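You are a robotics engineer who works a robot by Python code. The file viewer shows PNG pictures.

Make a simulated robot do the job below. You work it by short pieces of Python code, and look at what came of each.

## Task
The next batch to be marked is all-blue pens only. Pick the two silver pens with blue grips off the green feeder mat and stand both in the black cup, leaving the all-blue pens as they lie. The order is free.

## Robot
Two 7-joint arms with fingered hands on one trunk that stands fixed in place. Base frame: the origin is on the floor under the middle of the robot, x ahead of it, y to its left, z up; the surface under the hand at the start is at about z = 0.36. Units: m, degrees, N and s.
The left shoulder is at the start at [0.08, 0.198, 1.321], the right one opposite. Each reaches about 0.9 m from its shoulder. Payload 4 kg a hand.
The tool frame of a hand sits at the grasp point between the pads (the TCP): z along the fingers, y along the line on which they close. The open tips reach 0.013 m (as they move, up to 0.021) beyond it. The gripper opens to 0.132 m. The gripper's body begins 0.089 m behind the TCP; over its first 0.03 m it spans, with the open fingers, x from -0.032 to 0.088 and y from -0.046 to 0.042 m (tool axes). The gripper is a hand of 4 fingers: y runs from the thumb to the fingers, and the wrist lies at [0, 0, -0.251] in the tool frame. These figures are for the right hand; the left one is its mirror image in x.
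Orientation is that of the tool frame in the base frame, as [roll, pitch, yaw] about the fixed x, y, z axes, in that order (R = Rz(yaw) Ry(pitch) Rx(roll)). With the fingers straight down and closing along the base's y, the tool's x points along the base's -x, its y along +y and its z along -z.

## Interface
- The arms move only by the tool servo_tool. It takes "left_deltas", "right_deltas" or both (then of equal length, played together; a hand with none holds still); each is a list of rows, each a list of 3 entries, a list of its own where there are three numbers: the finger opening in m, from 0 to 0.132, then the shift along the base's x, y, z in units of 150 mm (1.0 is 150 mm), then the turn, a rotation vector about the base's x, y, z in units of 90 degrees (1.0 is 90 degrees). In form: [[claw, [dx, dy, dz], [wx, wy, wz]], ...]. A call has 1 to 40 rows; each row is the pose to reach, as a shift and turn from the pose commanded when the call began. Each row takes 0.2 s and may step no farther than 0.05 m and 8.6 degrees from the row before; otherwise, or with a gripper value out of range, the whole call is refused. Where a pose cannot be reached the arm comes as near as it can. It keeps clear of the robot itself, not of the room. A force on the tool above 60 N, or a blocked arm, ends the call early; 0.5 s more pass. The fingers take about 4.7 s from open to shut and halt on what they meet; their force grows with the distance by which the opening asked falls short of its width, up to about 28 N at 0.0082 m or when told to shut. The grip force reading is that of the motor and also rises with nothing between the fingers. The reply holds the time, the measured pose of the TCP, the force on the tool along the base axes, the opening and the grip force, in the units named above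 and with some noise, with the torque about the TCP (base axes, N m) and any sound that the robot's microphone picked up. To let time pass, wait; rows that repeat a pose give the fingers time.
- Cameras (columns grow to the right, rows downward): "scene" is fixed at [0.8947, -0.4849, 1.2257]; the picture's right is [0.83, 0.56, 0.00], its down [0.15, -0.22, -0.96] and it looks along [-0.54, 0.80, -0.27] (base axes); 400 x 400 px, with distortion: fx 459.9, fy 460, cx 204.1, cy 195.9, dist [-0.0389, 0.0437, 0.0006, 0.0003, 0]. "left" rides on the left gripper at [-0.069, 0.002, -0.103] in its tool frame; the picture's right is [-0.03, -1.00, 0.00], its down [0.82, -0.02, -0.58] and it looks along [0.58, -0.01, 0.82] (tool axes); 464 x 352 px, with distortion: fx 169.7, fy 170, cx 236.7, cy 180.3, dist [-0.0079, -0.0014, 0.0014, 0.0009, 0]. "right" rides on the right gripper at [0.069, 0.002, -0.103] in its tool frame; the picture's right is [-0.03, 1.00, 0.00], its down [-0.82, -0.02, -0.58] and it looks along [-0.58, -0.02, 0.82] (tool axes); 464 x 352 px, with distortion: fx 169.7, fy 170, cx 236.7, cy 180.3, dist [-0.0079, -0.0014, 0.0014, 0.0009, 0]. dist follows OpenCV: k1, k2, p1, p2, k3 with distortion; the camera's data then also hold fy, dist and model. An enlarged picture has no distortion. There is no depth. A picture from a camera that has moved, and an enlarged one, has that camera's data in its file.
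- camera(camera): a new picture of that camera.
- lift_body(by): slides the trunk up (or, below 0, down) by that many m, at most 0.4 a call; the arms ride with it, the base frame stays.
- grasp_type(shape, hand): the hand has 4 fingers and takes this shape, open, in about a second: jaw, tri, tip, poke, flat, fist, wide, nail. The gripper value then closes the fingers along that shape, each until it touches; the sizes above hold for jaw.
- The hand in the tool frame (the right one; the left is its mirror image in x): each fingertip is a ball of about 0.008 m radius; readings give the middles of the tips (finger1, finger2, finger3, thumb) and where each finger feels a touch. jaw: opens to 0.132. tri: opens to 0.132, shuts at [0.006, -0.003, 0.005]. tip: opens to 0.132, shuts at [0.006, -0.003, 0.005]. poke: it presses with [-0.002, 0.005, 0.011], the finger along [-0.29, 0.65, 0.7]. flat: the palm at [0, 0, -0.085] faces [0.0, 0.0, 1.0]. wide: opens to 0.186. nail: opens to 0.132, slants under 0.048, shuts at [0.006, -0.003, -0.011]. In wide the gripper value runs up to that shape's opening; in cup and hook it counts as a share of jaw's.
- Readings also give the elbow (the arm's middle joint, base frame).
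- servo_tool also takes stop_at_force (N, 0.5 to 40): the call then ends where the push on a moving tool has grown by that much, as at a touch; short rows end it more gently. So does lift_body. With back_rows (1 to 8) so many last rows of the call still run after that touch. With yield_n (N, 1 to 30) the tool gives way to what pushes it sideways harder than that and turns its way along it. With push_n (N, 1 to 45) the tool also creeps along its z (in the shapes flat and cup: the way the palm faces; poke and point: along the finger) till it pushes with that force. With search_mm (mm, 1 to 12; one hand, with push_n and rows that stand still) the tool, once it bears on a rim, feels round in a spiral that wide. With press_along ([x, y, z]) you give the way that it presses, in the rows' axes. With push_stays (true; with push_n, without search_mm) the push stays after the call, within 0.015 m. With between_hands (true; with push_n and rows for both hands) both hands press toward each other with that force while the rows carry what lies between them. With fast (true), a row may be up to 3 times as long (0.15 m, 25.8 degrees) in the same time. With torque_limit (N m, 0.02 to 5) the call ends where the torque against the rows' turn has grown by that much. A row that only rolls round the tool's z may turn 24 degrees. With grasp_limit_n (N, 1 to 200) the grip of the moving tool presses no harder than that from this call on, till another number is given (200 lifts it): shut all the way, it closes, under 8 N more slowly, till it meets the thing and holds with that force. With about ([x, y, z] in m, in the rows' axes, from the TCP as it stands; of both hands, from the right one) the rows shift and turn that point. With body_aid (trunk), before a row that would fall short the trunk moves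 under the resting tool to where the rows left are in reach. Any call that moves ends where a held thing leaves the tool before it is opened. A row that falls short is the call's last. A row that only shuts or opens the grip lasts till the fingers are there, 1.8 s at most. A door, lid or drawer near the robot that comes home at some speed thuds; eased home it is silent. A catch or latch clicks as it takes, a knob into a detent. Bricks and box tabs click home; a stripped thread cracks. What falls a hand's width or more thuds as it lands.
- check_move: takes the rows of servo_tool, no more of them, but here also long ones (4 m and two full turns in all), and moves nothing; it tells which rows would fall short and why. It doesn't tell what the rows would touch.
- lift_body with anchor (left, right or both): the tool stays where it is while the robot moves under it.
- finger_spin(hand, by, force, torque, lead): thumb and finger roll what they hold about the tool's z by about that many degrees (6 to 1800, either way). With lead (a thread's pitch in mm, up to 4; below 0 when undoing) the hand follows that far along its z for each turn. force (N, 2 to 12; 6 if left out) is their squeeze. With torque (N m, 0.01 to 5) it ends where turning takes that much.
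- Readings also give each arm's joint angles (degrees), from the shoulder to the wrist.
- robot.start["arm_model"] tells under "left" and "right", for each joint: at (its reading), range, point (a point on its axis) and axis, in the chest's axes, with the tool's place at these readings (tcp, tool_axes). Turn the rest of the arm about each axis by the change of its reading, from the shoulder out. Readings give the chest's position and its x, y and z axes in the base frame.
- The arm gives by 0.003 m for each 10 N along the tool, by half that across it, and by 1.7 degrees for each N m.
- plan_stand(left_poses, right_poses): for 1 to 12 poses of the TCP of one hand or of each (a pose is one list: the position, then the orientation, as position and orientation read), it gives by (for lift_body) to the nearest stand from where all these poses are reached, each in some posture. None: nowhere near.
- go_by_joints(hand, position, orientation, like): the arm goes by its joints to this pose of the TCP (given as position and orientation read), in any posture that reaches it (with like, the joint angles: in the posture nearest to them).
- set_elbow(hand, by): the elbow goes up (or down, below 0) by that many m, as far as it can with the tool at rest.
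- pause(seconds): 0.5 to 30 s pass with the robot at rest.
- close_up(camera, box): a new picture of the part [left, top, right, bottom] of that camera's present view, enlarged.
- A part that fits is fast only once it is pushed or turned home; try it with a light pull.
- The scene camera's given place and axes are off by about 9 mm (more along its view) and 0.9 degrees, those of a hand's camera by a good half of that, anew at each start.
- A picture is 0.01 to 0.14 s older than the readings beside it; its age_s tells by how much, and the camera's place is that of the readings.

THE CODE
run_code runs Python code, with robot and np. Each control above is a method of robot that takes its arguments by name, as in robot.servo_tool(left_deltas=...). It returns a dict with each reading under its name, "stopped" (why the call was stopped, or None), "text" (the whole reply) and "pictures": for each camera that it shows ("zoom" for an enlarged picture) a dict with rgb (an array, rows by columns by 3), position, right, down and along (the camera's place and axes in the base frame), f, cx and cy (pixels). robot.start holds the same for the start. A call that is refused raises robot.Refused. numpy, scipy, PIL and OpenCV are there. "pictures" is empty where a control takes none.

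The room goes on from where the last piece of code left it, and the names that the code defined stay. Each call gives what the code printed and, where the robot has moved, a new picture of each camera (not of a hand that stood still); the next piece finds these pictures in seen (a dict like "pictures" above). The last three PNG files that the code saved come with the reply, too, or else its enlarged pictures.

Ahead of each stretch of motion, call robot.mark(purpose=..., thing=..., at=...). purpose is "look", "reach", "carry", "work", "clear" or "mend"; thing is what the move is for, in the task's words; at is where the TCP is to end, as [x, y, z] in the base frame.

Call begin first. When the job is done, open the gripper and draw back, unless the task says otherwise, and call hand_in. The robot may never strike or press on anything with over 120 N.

Request:
begin()

```text
The code runs in /workdir/runs/start0.
time_s: 0.0
left_position: [0.5312, 0.35, 1.1088]
left_orientation: [180.0, -0.1, 179.9]
left_contact_force: [-0.3, 0.6, 0.0]
left_wrist_torque: [0.02, -0.01, 0.0]
left_finger_gap: 0.132
left_finger_force: 0.0
left_shape: jaw
left_fingertips: [[-0.0184, 0.0727, 0.0051], [0.0182, 0.0741, 0.0057], [0.0177, -0.0744, 0.0048], [-0.0182, -0.074, 0.0043]]
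left_joint angles: [18.6, 13.8, 96.0, 8.3, 73.5, -163.1, 144.8]
left_elbow: [0.2581, 0.2578, 1.2512]
right_position: [0.621, -0.14, 1.1086]
right_orientation: [180.0, -0.1, 180.0]
right_contact_force: [-0.1, 0.2, -0.3]
right_wrist_torque: [0.0, -0.01, -0.01]
right_finger_gap: 0.1317
right_finger_force: 0.1
right_shape: jaw
right_fingertips: [[0.0183, 0.0735, 0.0052], [-0.0182, 0.0734, 0.0054], [-0.0183, -0.0733, 0.0048], [0.0181, -0.0741, 0.0052]]
right_joint angles: [-6.0, 34.6, 65.6, 18.0, 105.6, 164.1, 21.6]
right_elbow: [0.335, -0.1688, 1.2471]
trunk travel left (down, up): [-0.731, 0.109]
chest position: [0.0041, 0.0004, 1.3215]
chest axes: [[1.0, -0.0002, -0.0031], [0.0002, 1.0, -0.0006], [0.0031, 0.0006, 1.0]]
at 0 s; pictures: scene, right, left
```

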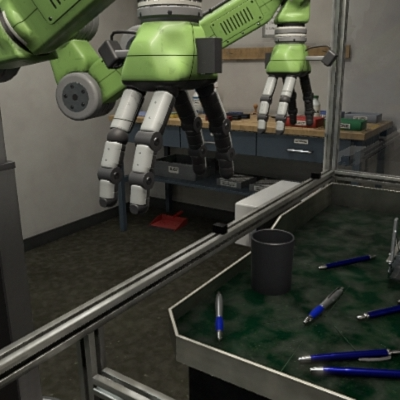

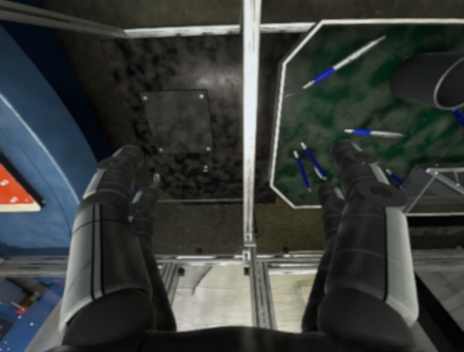

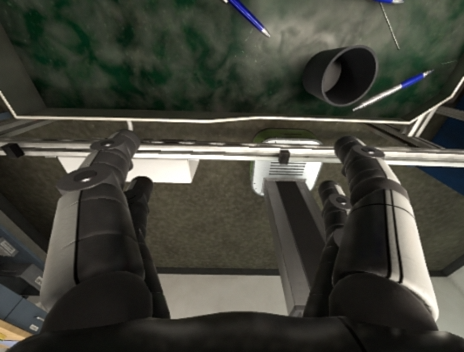

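```python
import numpy as np, cv2
from PIL import Image
S=robot.start
print(S.keys())
for k,p in S['pictures'].items():
    print(k,{a:(b if a!='rgb' else b.shape) for a,b in p.items()})
print(S['arm_model'])
def save(p,name,s=1):
    im=Image.fromarray(p['rgb'] if isinstance(p,dict) else p)
    if s!=1: im=im.resize((int(im.width*s),int(im.height*s)),Image.LANCZOS)
    im.save(name)
save(S['pictures']['scene'],'a.png',2.5)
save(S['pictures']['right'],'b.png',2.5)
save(S['pictures']['left'],'c.png',2.5)
```

```text
dict_keys(['stopped', 'text', 'time_s', 'left_position', 'left_orientation', 'left_contact_force', 'left_wrist_torque', 'left_finger_gap', 'left_finger_force', 'left_shape', 'left_fingertips', 'left_joint angles', 'left_elbow', 'right_position', 'right_orientation', 'right_contact_force', 'right_wrist_torque', 'right_finger_gap', 'right_finger_force', 'right_shape', 'right_fingertips', 'right_joint angles', 'right_elbow', 'trunk travel left (down, up)', 'chest position', 'chest axes', 'pictures', 'arm_model'])
scene {'position': array([ 0.8947, -0.4849,  1.2257]), 'right': array([0.83  , 0.5577, 0.    ]), 'down': array([ 0.1503, -0.2237, -0.963 ]), 'along': array([-0.5371,  0.7993, -0.2695]), 'f': 459.9, 'cx': 204.1, 'cy': 195.9, 'fy': 460.0, 'dist': array([-0.0389,  0.0437,  0.0006,  0.0003,  0.    ]), 'model': 'radial', 'age_s': 0.07, 'rgb': (400, 400, 3)}
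right {'position': array([ 0.5511, -0.1375,  1.2104]), 'right': array([2.670e-02, 9.997e-01, 4.000e-04]), 'down': array([ 0.8157, -0.0219,  0.5781]), 'along': array([ 0.5779, -0.0151, -0.816 ]), 'f': 169.7, 'cx': 236.7, 'cy': 180.3, 'fy': 170.0, 'dist': array([-0.0079, -0.0014,  0.0014,  0.0009,  0.    ]), 'model': 'radial', 'age_s': 0.077, 'rgb': (352, 464, 3)}
left {'position': array([0.6003, 0.351 , 1.2105]), 'right': array([ 0.0246, -0.9997, -0.0018]), 'down': array([-0.8172, -0.0212,  0.576 ]), 'along': array([-0.5759, -0.0126, -0.8174]), 'f': 169.7, 'cx': 236.7, 'cy': 180.3, 'fy': 170.0, 'dist': array([-0.0079, -0.0014,  0.0014,  0.0009,  0.    ]), 'model': 'radial', 'age_s': 0.092, 'rgb': (352, 464, 3)}
{'left': {'at': [18.62, 13.81, 95.98, 8.28, 73.45, -163.11, 144.8], 'range': [[-107.0, 107.0], [-66.0, 124.0], [-26.0, 95.0], [2.0, 147.0], [-164.0, 164.0], [-164.0, 164.0], [-172.0, 172.0]], 'point': [[0.0756, 0.1967, 0.1005], [0.0759, 0.1967, 0.0005], [0.1144, 0.2096, -0.1625], [0.2523, 0.2561, -0.0712], [0.35, 0.289, -0.0567], [0.5231, 0.3474, 0.0415], [0.5236, 0.3476, -0.0285]], 'axis': [[-0.0031, -0.0006, 1.0], [0.3193, -0.9477, 0.0004], [0.3193, -0.9477, 0.0004], [0.3193, -0.9477, 0.0004], [-0.8347, -0.2815, -0.4733], [-0.7112, -0.4997, 0.4945], [-0.0065, -0.0021, 1.0]], 'slides': [False, False, False, False, False, False, False], 'tcp': [0.5248, 0.3479, -0.2099], 'tool_axes': [[-1.0, 0.0007, -0.0065], [0.0007, 1.0, 0.0021], [0.0065, 0.0021, -1.0]]}, 'right': {'at': [-6.02, 34.59, 65.65, 17.99, 105.58, 164.11, 21.62], 'range': [[-107.0, 107.0], [-66.0, 124.0], [-26.0, 95.0], [2.0, 147.0], [-164.0, 164.0], [-164.0, 164.0], [-172.0, 172.0]], 'point': [[0.0756, -0.1984, 0.1003], [0.0759, -0.1983, 0.0003], [0.1712, -0.1883, -0.1377], [0.3289, -0.1717, -0.0719], [0.4314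, -0.1609, -0.0571], [0.6129, -0.1418, 0.0416], [0.6133, -0.1417, -0.0284]], 'axis': [[0.0031, 0.0006, -1.0], [0.1048, -0.9945, -0.0003], [0.1048, -0.9945, -0.0003], [0.1048, -0.9945, -0.0003], [0.8748, 0.0921, 0.4757], [0.8078, 0.3191, -0.4957], [0.0053, 0.0008, -1.0]], 'slides': [False, False, False, False, False, False, False], 'tcp': [0.6142, -0.1416, -0.2098], 'tool_axes': [[-1.0, 0.0003, -0.0053], [0.0003, 1.0, 0.0007], [0.0053, 0.0008, -1.0]]}}
at 0 s; pictures: a.png, b.png, c.png
```

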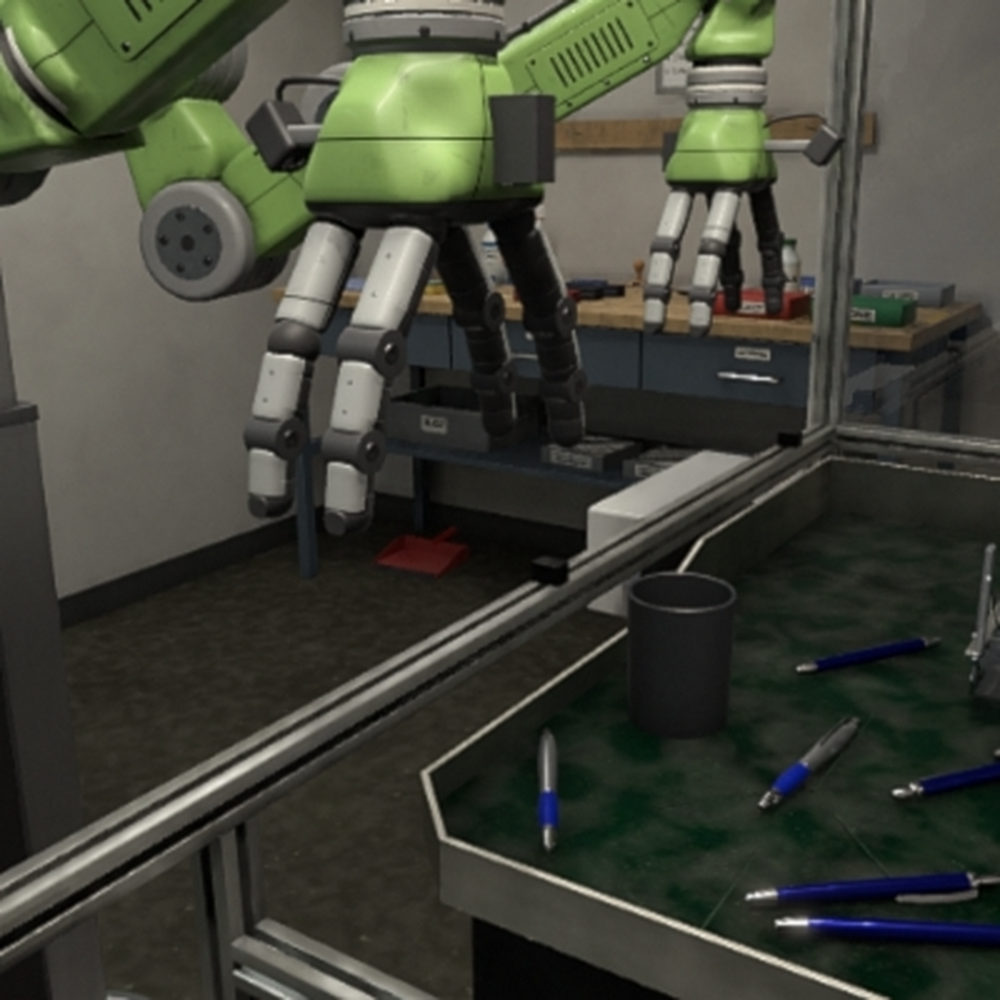

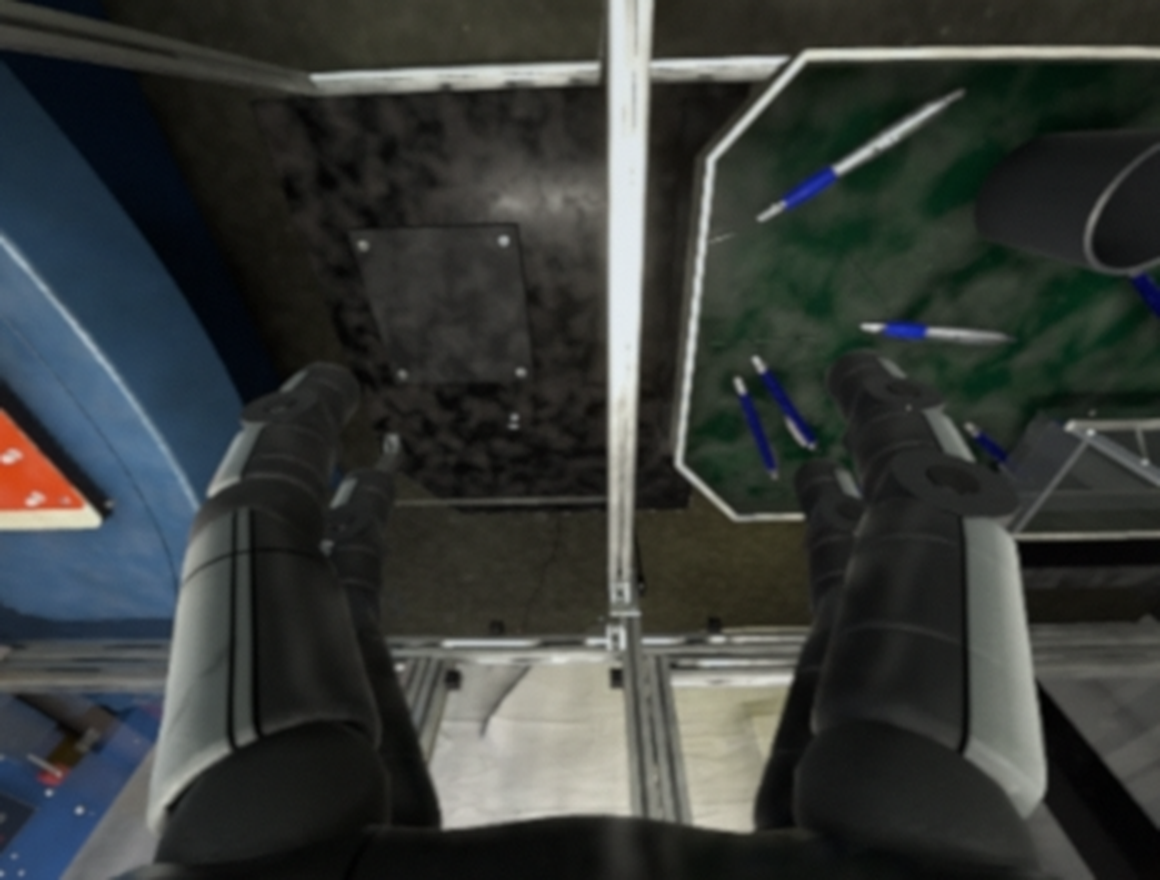

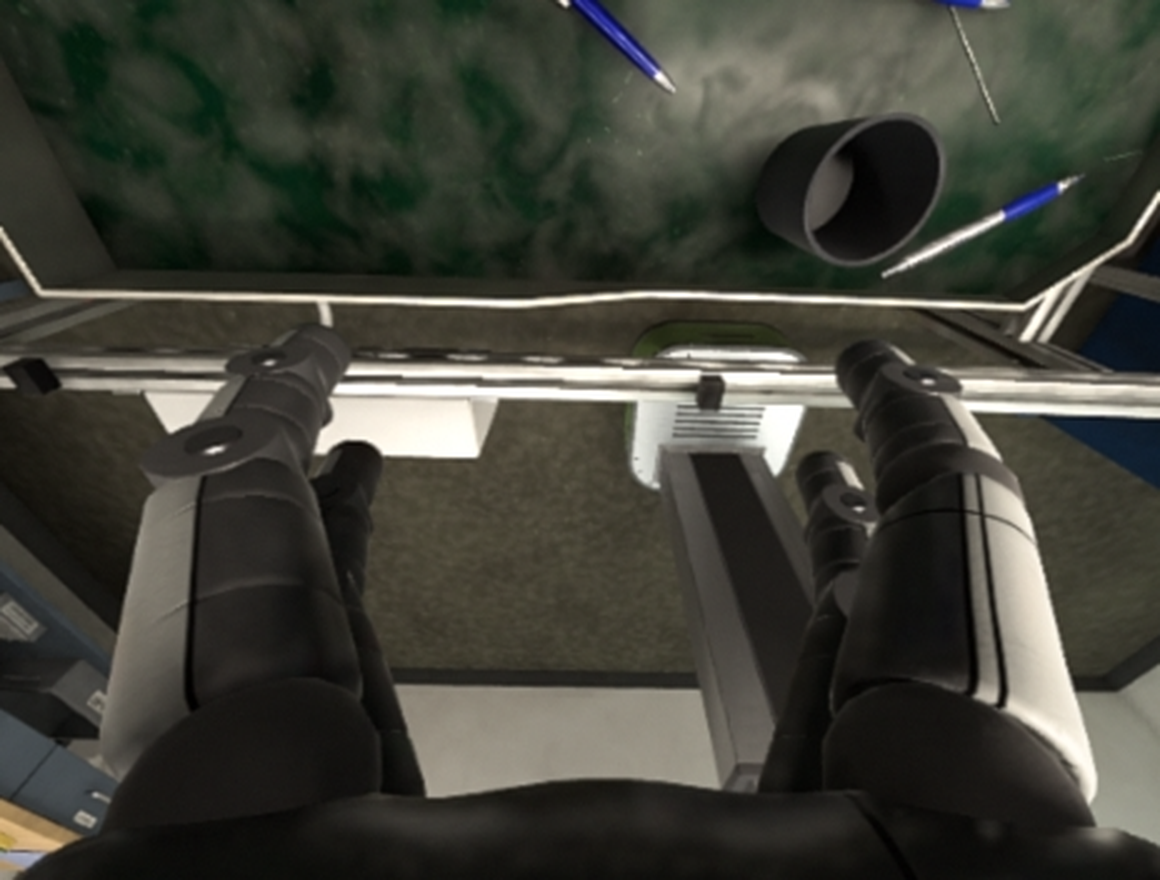

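```python
Z={}
def zoom(cam,box,name=None):
    r=robot.close_up(camera=cam,box=box); p=r['pictures']['zoom']
    if name: Z[name]=p; save(p,name+'.png',max(1,900//p['rgb'].shape[1]) )
    return p
p=zoom('scene',[200,210,400,400],'s1'); print({a:(b if a!='rgb' else b.shape) for a,b in p.items()})
p=zoom('right',[270,0,464,200],'r1'); print({a:(b if a!='rgb' else b.shape) for a,b in p.items()})
p=zoom('left',[280,0,464,140],'l1'); print({a:(b if a!='rgb' else b.shape) for a,b in p.items()})
```

```text
{'position': array([ 0.8947, -0.4849,  1.2257]), 'right': array([0.83  , 0.5577, 0.    ]), 'down': array([ 0.1503, -0.2237, -0.963 ]), 'along': array([-0.5371,  0.7993, -0.2695]), 'f': 913.0, 'cx': 8.1, 'cy': -9.9, 'age_s': 0.07, 'rgb': (400, 400, 3)}
{'position': array([ 0.5511, -0.1375,  1.2104]), 'right': array([2.670e-02, 9.997e-01, 4.000e-04]), 'down': array([ 0.8157, -0.0219,  0.5781]), 'along': array([ 0.5779, -0.0151, -0.816 ]), 'f': 289.4, 'cx': 34.8, 'cy': 320.8, 'age_s': 0.077, 'rgb': (354, 464, 3)}
{'position': array([0.6003, 0.351 , 1.2105]), 'right': array([ 0.0246, -0.9997, -0.0018]), 'down': array([-0.8172, -0.0212,  0.576 ]), 'along': array([-0.5759, -0.0126, -0.8174]), 'f': 406.6, 'cx': -103.0, 'cy': 450.9, 'age_s': 0.092, 'rgb': (354, 464, 3)}
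at 0 s; pictures: s1.png, r1.png, l1.png
```

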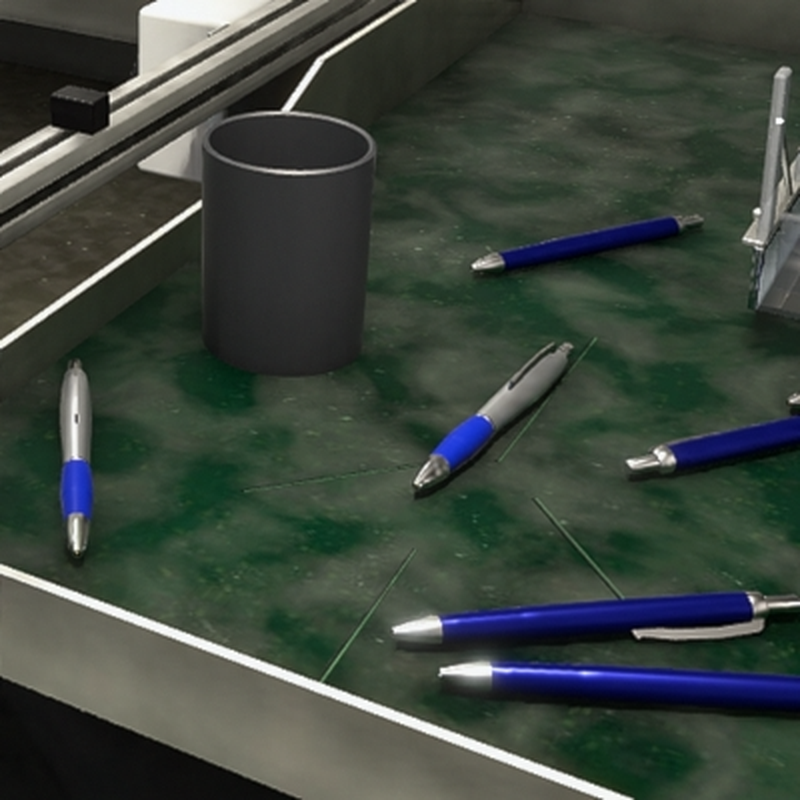

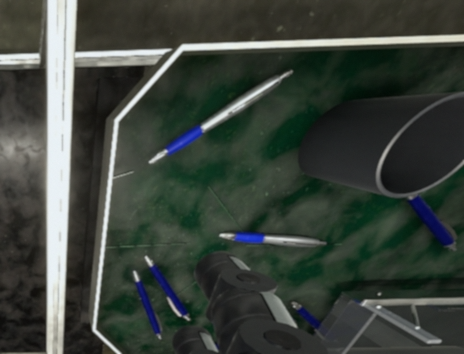

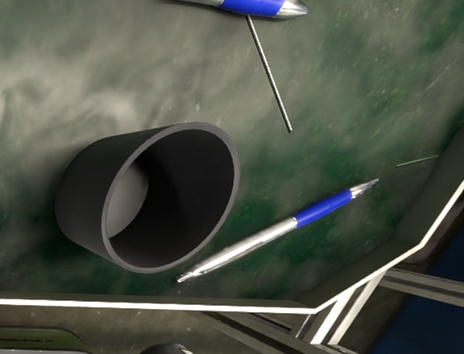

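```python
def ray(p,u,v):
    fy=p.get('fy',p['f'])
    if 'dist' in p and p['dist'] is not None:
        K=np.array([[p['f'],0,p['cx']],[0,fy,p['cy']],[0,0,1]])
        x,y=cv2.undistortPoints(np.array([[[u,v]]],float),K,np.array(p['dist'],float))[0,0]
    else: x,y=(u-p['cx'])/p['f'],(v-p['cy'])/fy
    d=np.array(p['along'])+x*np.array(p['right'])+y*np.array(p['down'])
    return np.array(p['position'],float),d/np.linalg.norm(d)
def tri(*rays):
    A=np.zeros((3,3));b=np.zeros(3)
    for o,d in rays:
        M=np.eye(3)-np.outer(d,d);A+=M;b+=M@o
    X=np.linalg.solve(A,b)
    return X,[round(float(np.linalg.norm(np.cross(X-o,d))),4) for o,d in rays]
def onz(r,z):
    o,d=r;return o+d*(z-o[2])/d[2]
def proj(p,X):
    X=np.atleast_2d(X)-p['position']
    c=np.stack([X@p['right'],X@p['down'],X@p['along']],1)
    K=np.array([[p['f'],0,p['cx']],[0,p.get('fy',p['f']),p['cy']],[0,0,1]])
    return cv2.projectPoints(c,np.zeros(3),np.zeros(3),K,np.array(p.get('dist',np.zeros(5)),float))[0][:,0]
np.set_printoptions(precision=4,suppress=True)
s1,r1,l1=Z['s1'],Z['r1'],Z['l1']
print('A tip',tri(ray(s1,39,279),ray(r1,149,163),ray(l1,379,180)))
print('A end',tri(ray(s1,38,180),ray(r1,293,71),ray(l1,179,280)))
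print('A tip',tri(ray(r1,149,163),ray(l1,379,180)))
print('A end',tri(ray(r1,293,71),ray(l1,179,280)))
print('B tip',tri(ray(s1,208,244),ray(r1,219,236),ray(l1,309,11)))
print('B tip',tri(ray(r1,219,236),ray(l1,309,11)))
print('B end',tri(ray(s1,284,173),ray(r1,326,244)))
zoom('right',[290,20,400,100],'r2')
zoom('right',[330,100,420,165],'r3')
zoom('left',[340,55,445,125],'l2')
```

```text
A tip (array([ 0.5981, -0.0069,  0.8515]), [0.0056, 0.0061, 0.0038])
A end (array([0.5243, 0.1126, 0.8543]), [0.0066, 0.0063, 0.0049])
A tip (array([ 0.5987, -0.0104,  0.8429]), [0.0009, 0.0009])
A end (array([0.5244, 0.111 , 0.8452]), [0.0017, 0.0017])
B tip (array([0.6818, 0.0986, 0.8533]), [0.0065, 0.0072, 0.0037])
B tip (array([0.6843, 0.0962, 0.8437]), [0.0007, 0.0007])
B end (array([0.6941, 0.225 , 0.8647]), [0.0056, 0.0056])
at 0 s; pictures: r2.png, r3.png, l2.png
```

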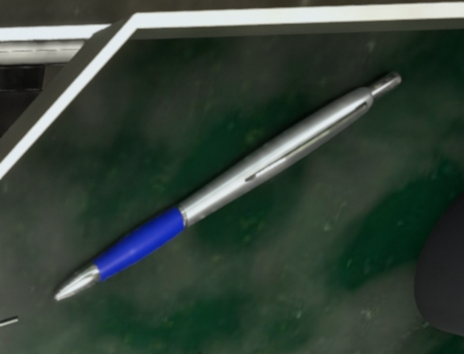

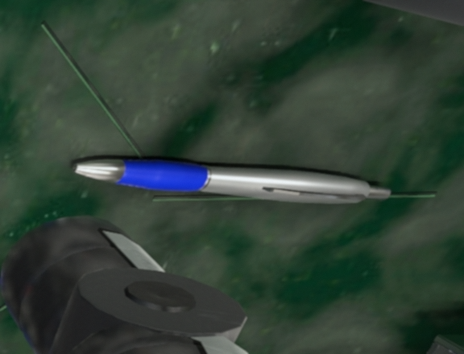

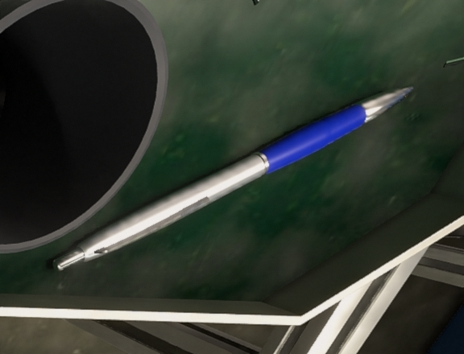

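```python
r2,r3,l2=Z['r2'],Z['r3'],Z['l2']
print('A tip',tri(ray(r2,55,298),ray(l2,414,88)))
print('A grip0',tri(ray(r2,97,271),ray(l2,363,112)))
print('A grip1',tri(ray(r2,181,218),ray(l2,267,160)))
print('A end',tri(ray(r2,400,77),ray(l2,57,265)))
for n,uv in dict(tip=(73,168),g0=(122,172),g1=(206,178),end=(391,193)).items(): print('B',n,onz(ray(r3,*uv),0.844))
def zoom(cam,box,name=None,s=2):
    r=robot.close_up(camera=cam,box=box); p=r['pictures']['zoom']
    if name: Z[name]=p; save(p,name+'.png',s)
    return p
zoom('left',[290,35,390,115],'l3')
zoom('right',[370,30,464,125],'r4')
zoom('scene',[230,215,320,305],'s2')
```

```text
A tip (array([ 0.5985, -0.0106,  0.8427]), [0.0011, 0.0011])
A grip0 (array([0.5888, 0.006 , 0.8435]), [0.0019, 0.0019])
A grip1 (array([0.5697, 0.0376, 0.8446]), [0.0022, 0.0022])
A end (array([0.5241, 0.1112, 0.8436]), [0.0017, 0.0017])
B tip [0.6822 0.0953 0.844 ]
B g0 [0.6845 0.1172 0.844 ]
B g1 [0.6882 0.155  0.844 ]
B end [0.6972 0.2397 0.844 ]
at 0 s; pictures: l3.png, r4.png, s2.png
```

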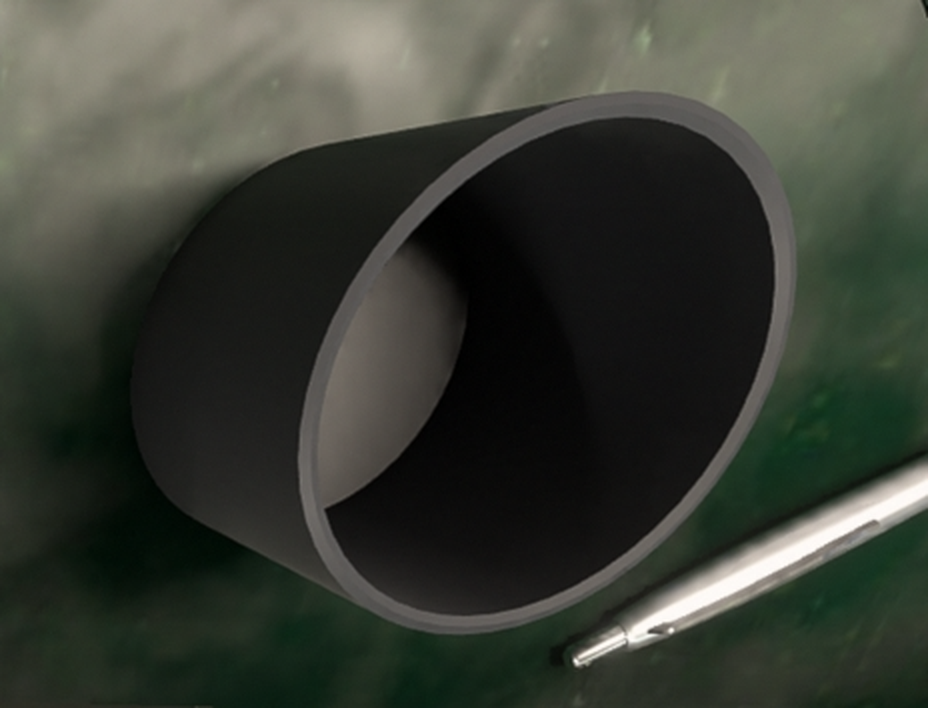

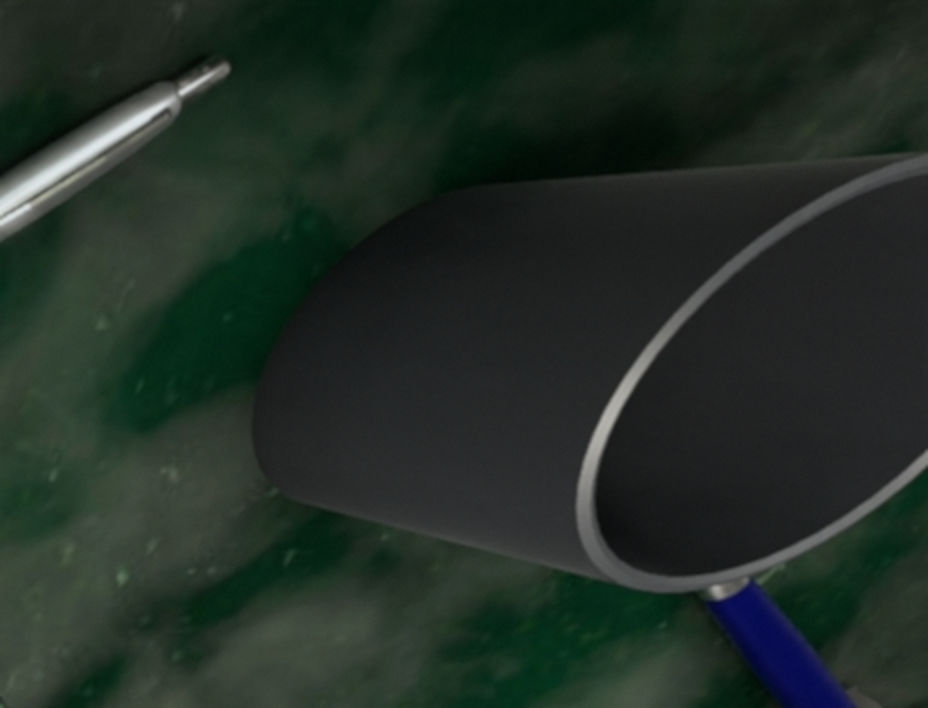

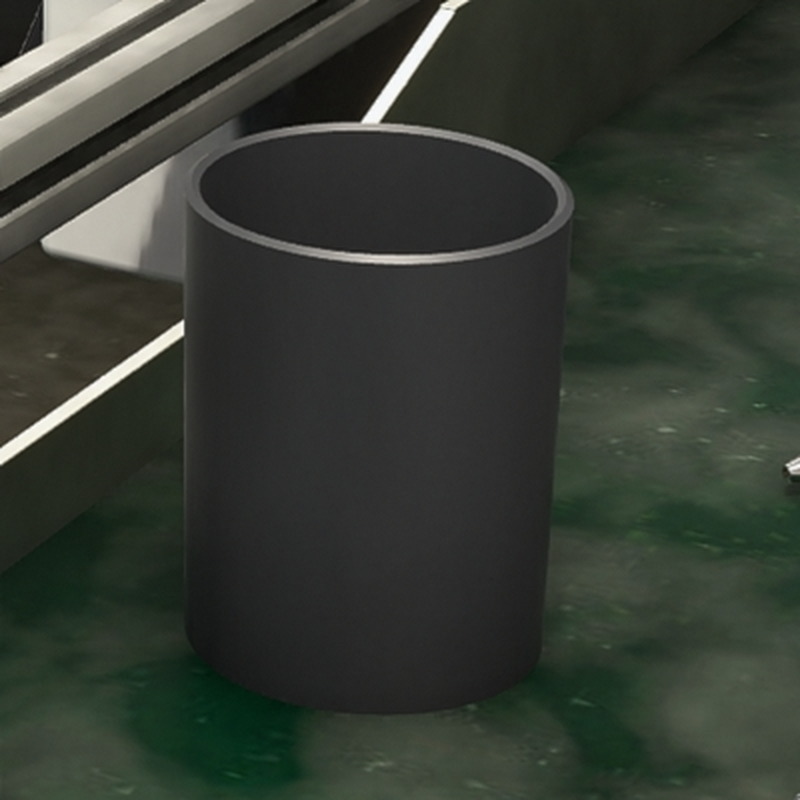

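```python
from scipy.optimize import least_squares
from scipy.spatial.transform import Rotation as Ro
l3,r4,s2=Z['l3'],Z['r4'],Z['s2']
rimL=np.array([(640,91),(720,110),(780,180),(796,260),(775,370),(700,510),(600,595),(460,634),(370,608),(315,545),(298,460),(320,345),(400,215),(500,130)])/2
rimR=np.array([(920,153),(800,205),(700,288),(620,385),(577,500),(600,568),(670,592),(800,556),(900,493)])/2
baseL=np.array([(131,390),(145,460),(160,285),(230,190)])/2
baseR=np.array([(253,420),(265,475),(290,320),(370,232)])/2
def res(x):
    out=[]
    for p,pts,z,r in((l3,rimL,x[2],x[3]),(r4,rimR,x[2],x[3]),(l3,baseL,x[4],x[5]),(r4,baseR,x[4],x[5])):
        for uv in pts: out.append(np.linalg.norm(onz(ray(p,*uv),z)[:2]-x[:2])-r)
    return out
f=least_squares(res,[.58,.18,.94,.04,.84,.04]);print(f.x,np.abs(f.fun).max())
# scene correction
P3=np.array([[0.5985,-0.0106,0.8427],[0.5241,0.1112,0.8436],[0.6835,0.096,0.8437],[0.698,0.2397,0.844],[f.x[0],f.x[1],f.x[2]]])
obs=[(s1,39,279),(s1,38,180),(s1,208,244),(s1,284,173),(s2,190,96.5)]
def adj(p,x):
    q=dict(p);R=Ro.from_rotvec(x[3:]).as_matrix()
    q['position']=p['position']+x[:3]
    for k in('right','down','along'):q[k]=R@p[k]
    return q
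def res2(x):
    o=[]
    for X,(p,u,v) in zip(P3,obs):
        oo,d=ray(adj(p,x),u,v); o+=list(np.cross(X-oo,d)/0.0015)
    return o+list(x[:3]/0.007)+list(x[3:]/0.012)
g=least_squares(res2,np.zeros(6));print(g.x,g.fun); SX=g.x
sc=adj(S['pictures']['scene'],SX);R0=S['pictures']['right'];L0=S['pictures']['left']
print('clip1',tri(ray(sc,550/2.5,562/2.5),ray(L0,711/2.5,385/2.5)))
print('clip2',tri(ray(sc,790/2.5,435/2.5),ray(L0,25/2.5,375/2.5)))
print('tray corner1',tri(ray(sc,424/2.5,773/2.5),ray(L0,1025/2.5,308/2.5),ray(R0,806/2.5,54/2.5)))
print('tray corner2',tri(ray(sc,442/2.5,838/2.5),ray(L0,1130/2.5,243/2.5),ray(R0,711/2.5,160/2.5)))
zoom('scene',[300,180,400,330],'s3');zoom('right',[370,140,464,230],'r5');zoom('scene',[200,0,400,200],'s4')
```

```text
[0.5839 0.1915 0.9315 0.038  0.8375 0.0362] 0.001518715057282946
[-0.0001 -0.0084 -0.0025 -0.0135 -0.0024 -0.0082] [ 0.134  -0.4089 -0.623   0.4595  0.3225  0.0651  0.1802 -0.1359 -0.3113
 -0.1218  0.2161  0.481  -0.432  -0.0491  0.3451 -0.0123 -1.2023 -0.3637
 -1.1286 -0.1977 -0.6862]
clip1 (array([0.4453, 0.2506, 0.9046]), [0.0055, 0.0055])
clip2 (array([0.4393, 0.8128, 0.8962]), [0.0051, 0.0051])
tray corner1 (array([ 0.5061, -0.005 ,  0.8613]), [0.0008, 0.0008, 0.0014])
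tray corner2 (array([ 0.558 , -0.0559,  0.8621]), [0.0006, 0.0002, 0.0006])
at 0 s; pictures: s3.png, r5.png, s4.png
```

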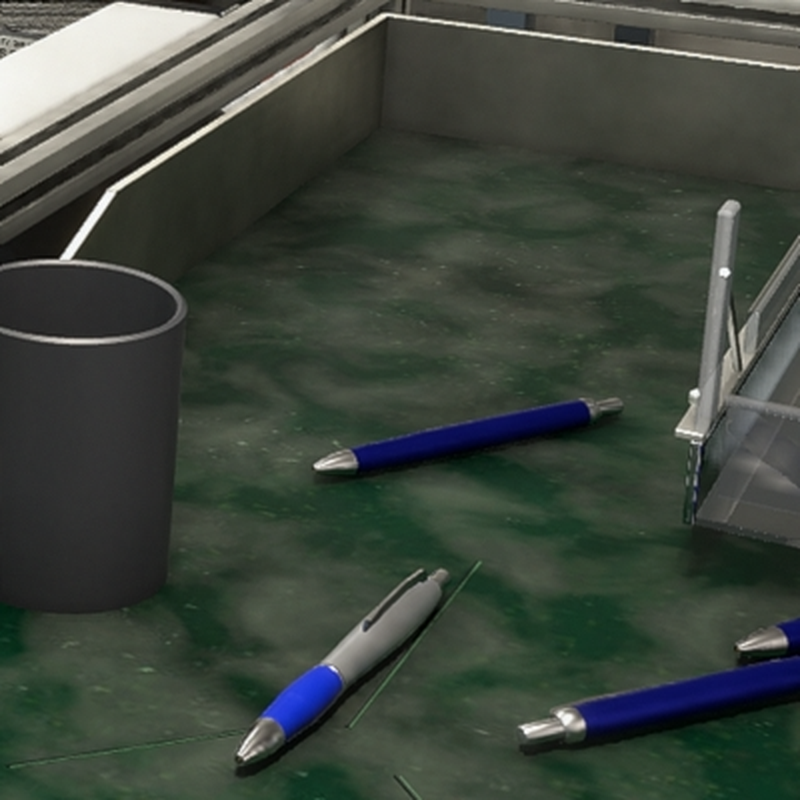

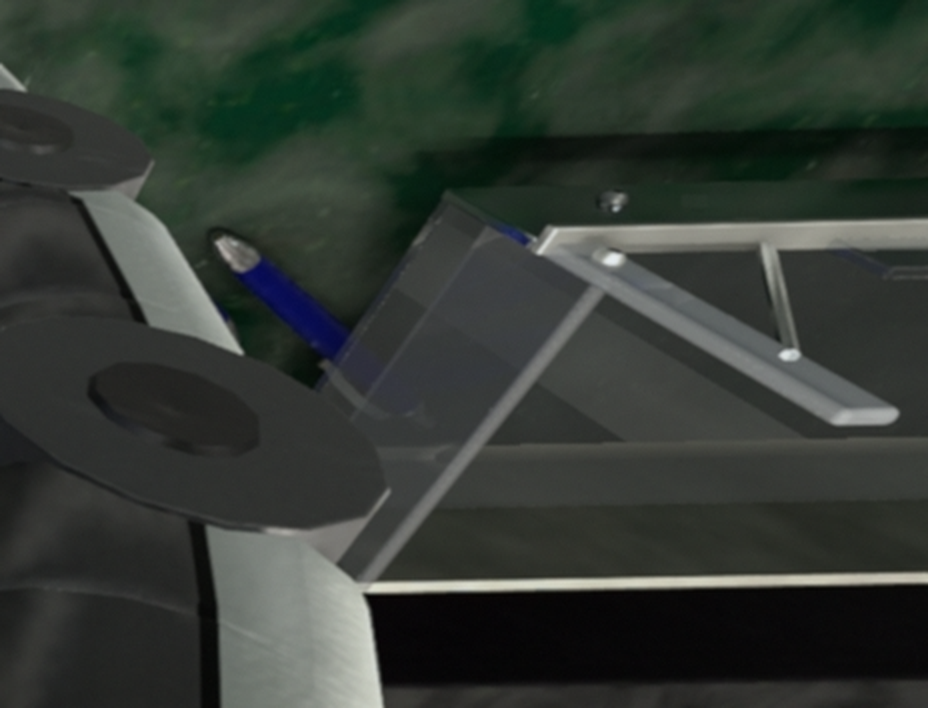

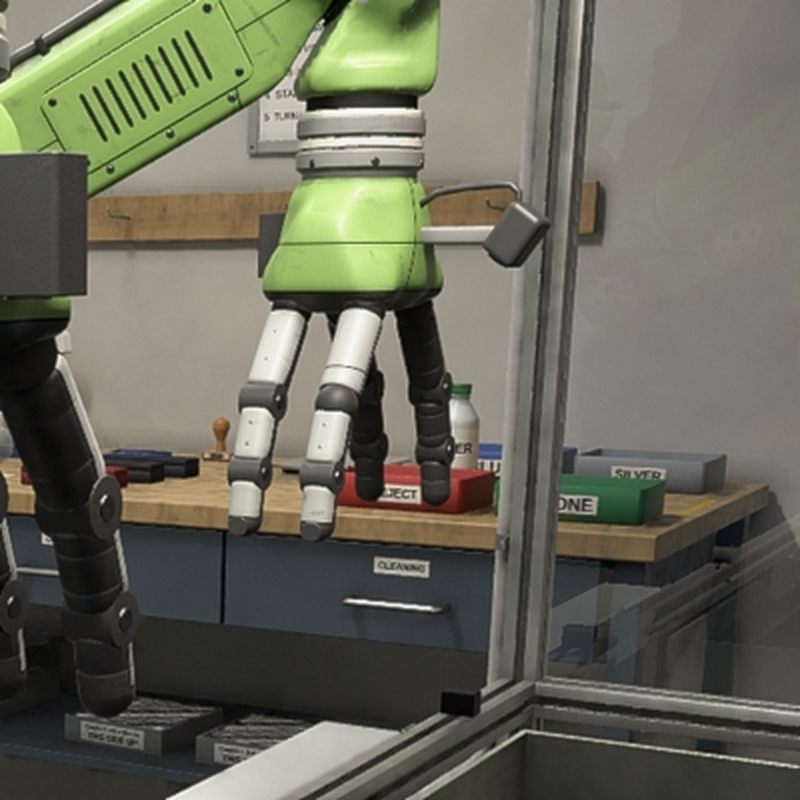

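```python
s3=adj(Z['s3'],SX);r5=Z['r5']
print('post top',tri(ray(s3,365,103),ray(r5,437,206)))
print('bar corner',tri(ray(s3,338,216),ray(r5,274,114)))
print('chute foot',tri(ray(s3,343,261),ray(r5,223,96)))
print('blue1 tip',onz(ray(s3,157,233),.843),onz(ray(s3,311,202),.843))
print('blue2 end',onz(ray(s3,260,367),.843),'blue3',onz(ray(s3,368,324),.843))
AM=S['arm_model']
CH0=np.array(S['chest position']);CA=np.array(S['chest axes']).T
def fk(h,q,dz=0,pts=False):
    m=AM[h];R=np.eye(3);t=np.zeros(3);P=[]
    for i in range(7):
        p=np.array(m['point'][i]);a=np.array(m['axis'][i]);a=a/np.linalg.norm(a)
        P.append(R@p+t)
        Ri=Ro.from_rotvec(a*np.radians(q[i]-m['at'][i])).as_matrix()
        t=t+R@(p-Ri@p);R=R@Ri
    c=CH0+[0,0,dz]
    X=CA@(R@np.array(m['tcp'])+t)+c; RT=CA@R@np.array(m['tool_axes']).T
    if pts: return X,RT,np.array([CA@p+c for p in P])
    return X,RT
for h in('left','right'): print(fk(h,AM[h]['at']))
def ik(h,X,R,q0,dz=0):
    rg=np.array(AM[h]['range']);q0=np.clip(np.array(q0,float),rg[:,0]+.01,rg[:,1]-.01)
    def r(q):
        x,rr=fk(h,q,dz)
        return np.r_[(x-X)*1000,np.degrees(Ro.from_matrix(rr@R.T).as_rotvec())*3,(q-q0)*0.01]
    f=least_squares(r,q0,bounds=(rg[:,0],rg[:,1]),max_nfev=60)
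    return f.x,np.linalg.norm(f.fun[:6])
def Rdown(yaw): return Ro.from_euler('xyz',[180,0,yaw],degrees=True).as_matrix()
def sols(h,X,R,dz):
    out=[]
    for s in(1,-1):
      for q5 in(-100,0,100):
        for q7 in(-120,0,120):
            q,e=ik(h,np.array(X),R,[0,40,50,20,q5,s*110,q7],dz)
            if e<1 and not any(np.abs(q[4:]-o[4:]).max()<30 for o in out): out.append(q)
    return np.round(out)
for h,X,yaw in(('left',[.693,.19,.845],84),('left',[.693,.19,.845],264),('left',[.55,.07,.845],121),('left',[.55,.07,.845],301),('right',[.55,.07,.845],121)):
    print(h,X,yaw);print(sols(h,X,Rdown(yaw),-0.1))
    print(robot.plan_stand(**{h+'_poses':[X+[180,0,(yaw+180)%360-180]]})['text'])
```

```text
post top (array([0.7621, 0.2929, 0.9671]), [0.0003, 0.0003])
bar corner (array([0.7559, 0.281 , 0.8924]), [0.0004, 0.0004])
chute foot (array([0.7619, 0.2824, 0.8615]), [0.0003, 0.0003])
blue1 tip [0.6329 0.297  0.843 ] [0.7121 0.4131 0.843 ]
blue2 end [0.7458 0.156  0.843 ] blue3 [0.7876 0.2419 0.843 ]
(array([0.5283, 0.3481, 1.1098]), array([[-1.    ,  0.0009,  0.0034],
       [ 0.0009,  1.    ,  0.0015],
       [-0.0034,  0.0015, -1.    ]]))
(array([ 0.6176, -0.1414,  1.1099]), array([[-1.    ,  0.0005,  0.0022],
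       [ 0.0005,  1.    ,  0.0002],
       [-0.0022,  0.0001, -1.    ]]))
left [0.693, 0.19, 0.845] 84
[[  -1.   55.   10.   33.  138.  122.  133.]
 [  -1.   56.   28.    2.   33. -105.   28.]]
by: -0.2
left [0.693, 0.19, 0.845] 264
[[  -1.   55.   13.   30.  139.  120.  -46.]
 [  -1.   56.   29.    2.   33. -105. -152.]]
by: -0.2
left [0.55, 0.07, 0.845] 121
[[ -15.   16.   36.   66.  106.  164.  152.]
 [ -15.    5.   89.    2.   40. -118.   86.]]
by: -0.1
left [0.55, 0.07, 0.845] 301
[[ -15.   16.   36.   66.  106.  164.  -28.]
 [ -15.    4.   88.    4.  140.  119.    6.]
 [ -15.    5.   89.    2.   40. -118.  -94.]
 [ -15.   14.   42.   61.   69. -159.  -65.]]
by: -0.1
right [0.55, 0.07, 0.845] 121
[[ -30.   34.   16.   63.  117.  151.  116.]
 [ -30.   24.   68.    2.   38. -115.   37.]]
by: -0.2
at 0 s; pictures: scene
```

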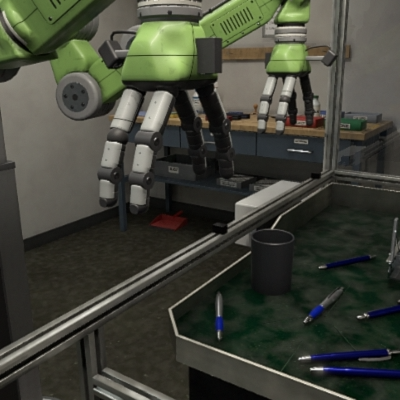

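```python
MAT=0.8375; CUP=np.array([0.584,0.1915]); RIM=0.9315
At,Ae=np.array([0.5985,-0.0106,0.8435]),np.array([0.5241,0.1112,0.8435])
Bt,Be=np.array([0.6835,0.096,0.8437]),np.array([0.698,0.2385,0.8437])
uA=(Ae-At)/np.linalg.norm(Ae-At);uB=(Be-Bt)/np.linalg.norm(Be-Bt)
gA=At+uA*0.092; gB=Bt+uB*0.048
print(gA,gB,np.degrees(np.arctan2(uA[1],uA[0])),np.degrees(np.arctan2(uB[1],uB[0])))
def Rplace(h,psi,dn):
    a,b=np.radians([psi,dn]);z=np.array([np.cos(a)*np.cos(b),np.sin(a)*np.cos(b),-np.sin(b)])
    up=np.array([np.cos(a)*np.sin(b),np.sin(a)*np.sin(b),np.cos(b)])
    x=up if h=='right' else -up
    return np.stack([x,np.cross(z,x),z],1)
from scipy.spatial.transform import Slerp
def track(h,poses,dz):
    q=np.array(AM[h]['at']);X,R=fk(h,q,dz);
    for X1,R1 in poses:
        sl=Slerp([0,1],Ro.from_matrix([R,R1]));em=0
        for t in np.linspace(0,1,9)[1:]:
            q,e=ik(h,X+(np.array(X1)-X)*t,sl(t).as_matrix(),q,dz);em=max(em,e)
        print(h,dz,np.round(q),round(em,1),'pts z',np.round(fk(h,q,dz,True)[2][2:6,[0,2]].ravel(),2))
        X,R=np.array(X1),R1
for dz in(-0.1,-0.14):
    track('right',[(gA+[0,0,.06],Rdown(121)),(gA,Rdown(121)),(gA+[0,0,.06],Rdown(121)),([.584,.2,1.05],Rplace('right',85,15)),([.584,.2,.945],Rplace('right',85,15))],dz)
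    track('left',[(gB+[0,0,.12],Rdown(90)),(gB,Rdown(84)),(gB+[0,0,.06],Rdown(84)),([.584,.18,1.05],Rplace('left',-65,15)),([.584,.18,.945],Rplace('left',-65,15))],dz)
```

```text
[0.5505 0.0679 0.8435] [0.6884 0.1438 0.8437] 121.41814756407037 84.18990057228073
right -0.1 [-29.  30.  36.  51. 107. 163. 105.] 0.0 pts z [0.15 1.08 0.3  1.04 0.39 1.06 0.55 1.15]
right -0.1 [-29.  32.  21.  60. 119. 149. 117.] 0.0 pts z [0.16 1.08 0.29 1.01 0.38 1.01 0.55 1.09]
right -0.1 [-29.  30.  37.  50. 107. 162. 106.] 0.0 pts z [0.15 1.08 0.3  1.05 0.39 1.06 0.55 1.15]
right -0.1 [-24.  57. -12.  94. 164. 140. 172.] 102.0 pts z [0.21 1.13 0.34 1.04 0.42 1.09 0.55 1.25]
right -0.1 [-26.  49. -12.  92. 164. 131. 172.] 119.6 pts z [0.19 1.11 0.31 1.   0.4  1.03 0.54 1.17]
left -0.1 [  -5.   59.   17.   37.   61. -149.   66.] 0.0 pts z [0.22 1.14 0.39 1.13 0.5  1.13 0.69 1.22]
left -0.1 [  -5.   57.    2.   41.   44. -125.   43.] 0.0 pts z [0.22 1.13 0.38 1.08 0.49 1.06 0.69 1.1 ]
left -0.1 [  -5.   57.    9.   41.   52. -138.   51.] 0.0 pts z [0.22 1.13 0.39 1.1  0.49 1.09 0.69 1.16]
left -0.1 [  27.    4.   52.   66.  121. -123.   73.] 0.0 pts z [0.09 1.05 0.23 0.99 0.32 1.01 0.48 1.12]
left -0.1 [  27.    2.   42.   63.  116. -118.   56.] 0.0 pts z [0.08 1.05 0.21 0.96 0.3  0.95 0.48 1.01]
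right -0.14 [-29.  30.  51.  38. 106. 164. 104.] 0.0 pts z [0.15 1.04 0.3  1.04 0.39 1.06 0.55 1.15]
right -0.14 [-29.  29.  36.  50. 114. 154. 113.] 0.0 pts z [0.15 1.03 0.3  1.   0.39 1.01 0.55 1.09]
right -0.14 [-29.  29.  51.  37. 106. 164. 105.] 0.0 pts z [0.15 1.04 0.3  1.04 0.39 1.06 0.55 1.15]
right -0.14 [-24.  61. -12.  94. 164. 143. 172.] 96.5 pts z [0.21 1.1  0.35 1.02 0.43 1.07 0.55 1.24]
right -0.14 [-25.  52. -12.  94. 164. 135. 172.] 112.3 pts z [0.2  1.08 0.32 0.97 0.41 1.01 0.54 1.16]
left -0.14 [  -5.   62.   20.   33.   66. -155.   71.] 0.0 pts z [0.23 1.1  0.4  1.12 0.5  1.13 0.69 1.22]
left -0.14 [  -5.   57.    5.   43.   50. -134.   49.] 0.0 pts z [0.22 1.09 0.39 1.05 0.49 1.04 0.69 1.1 ]
left -0.14 [  -5.   59.   13.   41.   59. -146.   58.] 0.0 pts z [0.22 1.09 0.39 1.07 0.5  1.08 0.69 1.16]
left -0.14 [  27.    3.   61.   60.  122. -124.   76.] 0.0 pts z [0.09 1.01 0.24 0.97 0.33 1.   0.48 1.12]
left -0.14 [  27.   -1.   52.   59.  117. -120.   60.] 0.0 pts z [0.08 1.01 0.22 0.94 0.31 0.94 0.48 1.01]
at 0 s; pictures: none, as the robot has not moved
```

```python
robot.mark(purpose='reach',thing='silver pen with blue grip (far one)',at=[float(gB[0]),float(gB[1]),0.845])
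r=robot.grasp_type(shape='nail',hand='left');print(r['text'])
r=robot.lift_body(by=-0.10);print(r['text']);LAST=r
```

```text
time_s: 0.9
left_position: [0.5309, 0.3498, 1.1088]
left_orientation: [180.0, -0.1, -180.0]
left_contact_force: [0.2, -0.9, -0.1]
left_wrist_torque: [0.0, 0.0, 0.02]
left_finger_gap: 0.132
left_finger_force: 0.1
left_shape: nail
left_fingertips: [[-0.0184, 0.0727, 0.0051], [0.0182, 0.0741, 0.0057], [0.0177, -0.0744, 0.0048], [-0.0182, -0.074, 0.0043]]
left_joint angles: [18.6, 13.8, 96.1, 8.1, 73.5, -163.1, 144.9]
left_elbow: [0.2581, 0.2578, 1.2512]
right_position: [0.6209, -0.1402, 1.1089]
right_orientation: [-179.9, -0.1, 180.0]
right_contact_force: [-0.3, 0.0, -0.2]
right_wrist_torque: [0.02, 0.01, -0.03]
right_finger_gap: 0.1317
right_finger_force: 0.0
right_shape: jaw
right_fingertips: [[0.0183, 0.0735, 0.0052], [-0.0182, 0.0734, 0.0054], [-0.0183, -0.0733, 0.0048], [0.0181, -0.0741, 0.0052]]
right_joint angles: [-6.0, 34.7, 65.7, 17.8, 105.5, 164.1, 21.5]
right_elbow: [0.3315, -0.1692, 1.2501]
trunk travel left (down, up): [-0.731, 0.109]
chest position: [0.0041, 0.0004, 1.3215]
chest axes: [[1.0, 0.0, -0.0031], [0.0, 1.0, -0.0006], [0.0031, 0.0006, 1.0]]
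time_s: 2.7
left_position: [0.5327, 0.3508, 1.0081]
left_orientation: [180.0, -0.1, 179.9]
left_contact_force: [0.3, -0.8, -0.8]
left_wrist_torque: [-0.01, 0.0, 0.0]
left_finger_gap: 0.132
left_finger_force: 0.0
left_shape: nail
left_fingertips: [[-0.0184, 0.0727, 0.0051], [0.0182, 0.0741, 0.0057], [0.0177, -0.0744, 0.0048], [-0.0182, -0.074, 0.0043]]
left_joint angles: [18.7, 13.1, 94.8, 10.3, 74.3, -164.0, 145.6]
left_elbow: [0.2588, 0.2564, 1.1522]
right_position: [0.6205, -0.1403, 1.0085]
right_orientation: [-179.9, -0.1, 179.9]
right_contact_force: [-0.5, 0.5, 0.0]
right_wrist_torque: [-0.04, -0.01, 0.01]
right_finger_gap: 0.1317
right_finger_force: 0.1
right_shape: jaw
right_fingertips: [[0.0183, 0.0735, 0.0052], [-0.0182, 0.0734, 0.0054], [-0.0183, -0.0733, 0.0048], [0.0181, -0.0741, 0.0052]]
right_joint angles: [-6.0, 34.1, 64.8, 19.3, 105.5, 164.1, 21.6]
right_elbow: [0.3334, -0.1699, 1.1507]
trunk travel left (down, up): [-0.631, 0.209]
chest position: [0.0029, 0.0007, 1.2261]
chest axes: [[1.0, 0.0, -0.0029], [0.0, 1.0, -0.0006], [0.0029, 0.0006, 1.0]]
at 3 s; pictures: scene, right, left
```

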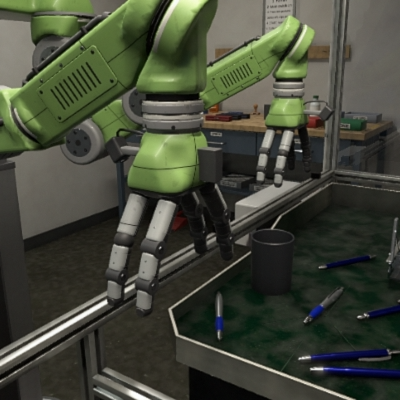

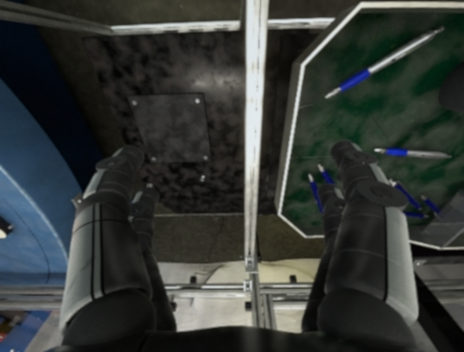

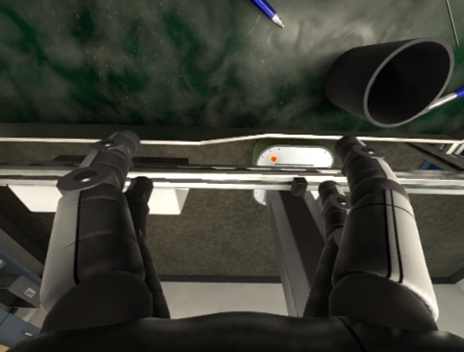

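```python
def pose(r,h='left'):
    return np.array(r[h+'_position'],float),Ro.from_euler('xyz',r[h+'_orientation'],degrees=True).as_matrix()
def ease(t): return t*t*(3-2*t)
def row(c,X,R,X0,R0):
    return [float(c),[float(v) for v in (X-X0)/0.15],[float(v) for v in np.degrees(Ro.from_matrix(R@R0.T).as_rotvec())/90]]
def bez(P,t):
    P=[np.array(p,float) for p in P]
    while len(P)>1:P=[a+(b-a)*t for a,b in zip(P[:-1],P[1:])]
    return P[0]
def slerp(R0,R1,t): return Slerp([0,1],Ro.from_matrix([R0,R1]))(float(np.clip(t,0,1))).as_matrix()
def path(X0,R0,P,R1,n,c0,c1):
    return [row(c0+(c1-c0)*i/n,bez([X0]+list(P),ease(i/n)),slerp(R0,R1,ease(i/n)),X0,R0) for i in range(1,n+1)]
def show(r,h='left'):
    print('stopped',r['stopped'])
    print('\n'.join(l for l in r['text'].split('\n') if not l.startswith(('right' if h=='left' else 'left','chest axes','trunk'))))
X0,Rr0=pose(LAST)
H=np.array([gB[0],gB[1],0.965])+uB*0.006
rowsL=path(X0,Rr0,[[0.64,0.26,1.0],H],Rdown(84.2),20,0.132,0.026)
Xr,Rr=pose(LAST,'right')
rowsR=path(Xr,Rr,[Xr+[-0.01,-0.12,0]],Rr,20,0.132,0.132)
c=robot.check_move(left_deltas=rowsL,right_deltas=rowsR);print(c['text'])
```

```text
every row is in reach
left fingertips at the last pose, as now bent (base frame): [[0.758, 0.122, 0.96], [0.762, 0.158, 0.96], [0.615, 0.173, 0.96], [0.611, 0.137, 0.96]]
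right fingertips at the last pose, as now bent (base frame): [[0.592, -0.187, 1.003], [0.628, -0.187, 1.003], [0.627, -0.335, 1.003], [0.591, -0.335, 1.003]]
at 3 s; pictures: scene
```

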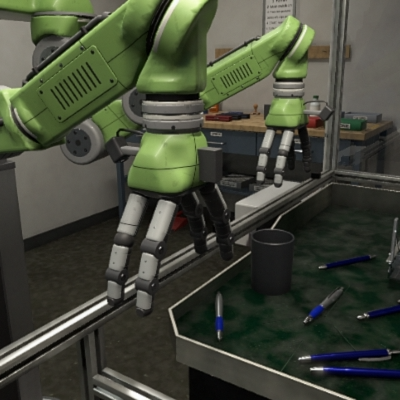

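```python
r=robot.servo_tool(left_deltas=rowsL,right_deltas=rowsR);show(r);LAST=r
p=robot.camera(camera='left')['pictures']['left'];Z['hB']=p;save(p,'a.png',2)
```

```text
stopped None
time_s: 7.9
left_position: [0.6878, 0.148, 0.9652]
left_orientation: [-179.9, 0.4, 84.5]
left_contact_force: [0.1, 0.7, 0.1]
left_wrist_torque: [0.04, 0.01, -0.02]
left_finger_gap: 0.0245
left_finger_force: 0.0
left_shape: nail
left_fingertips: [[-0.0182, 0.0212, -0.0109], [0.0186, 0.0204, -0.0116], [0.0181, -0.021, -0.0112], [-0.0183, -0.0218, -0.0097]]
left_joint angles: [-4.6, 54.1, 31.0, 25.4, 56.4, -142.8, 55.3]
left_elbow: [0.3858, 0.1746, 1.1474]
left joints allow a turn about the tool's z of: [240.0, -120.0]
chest position: [0.0044, -0.0018, 1.223]
at 8 s; pictures: scene, right, left, a.png
```

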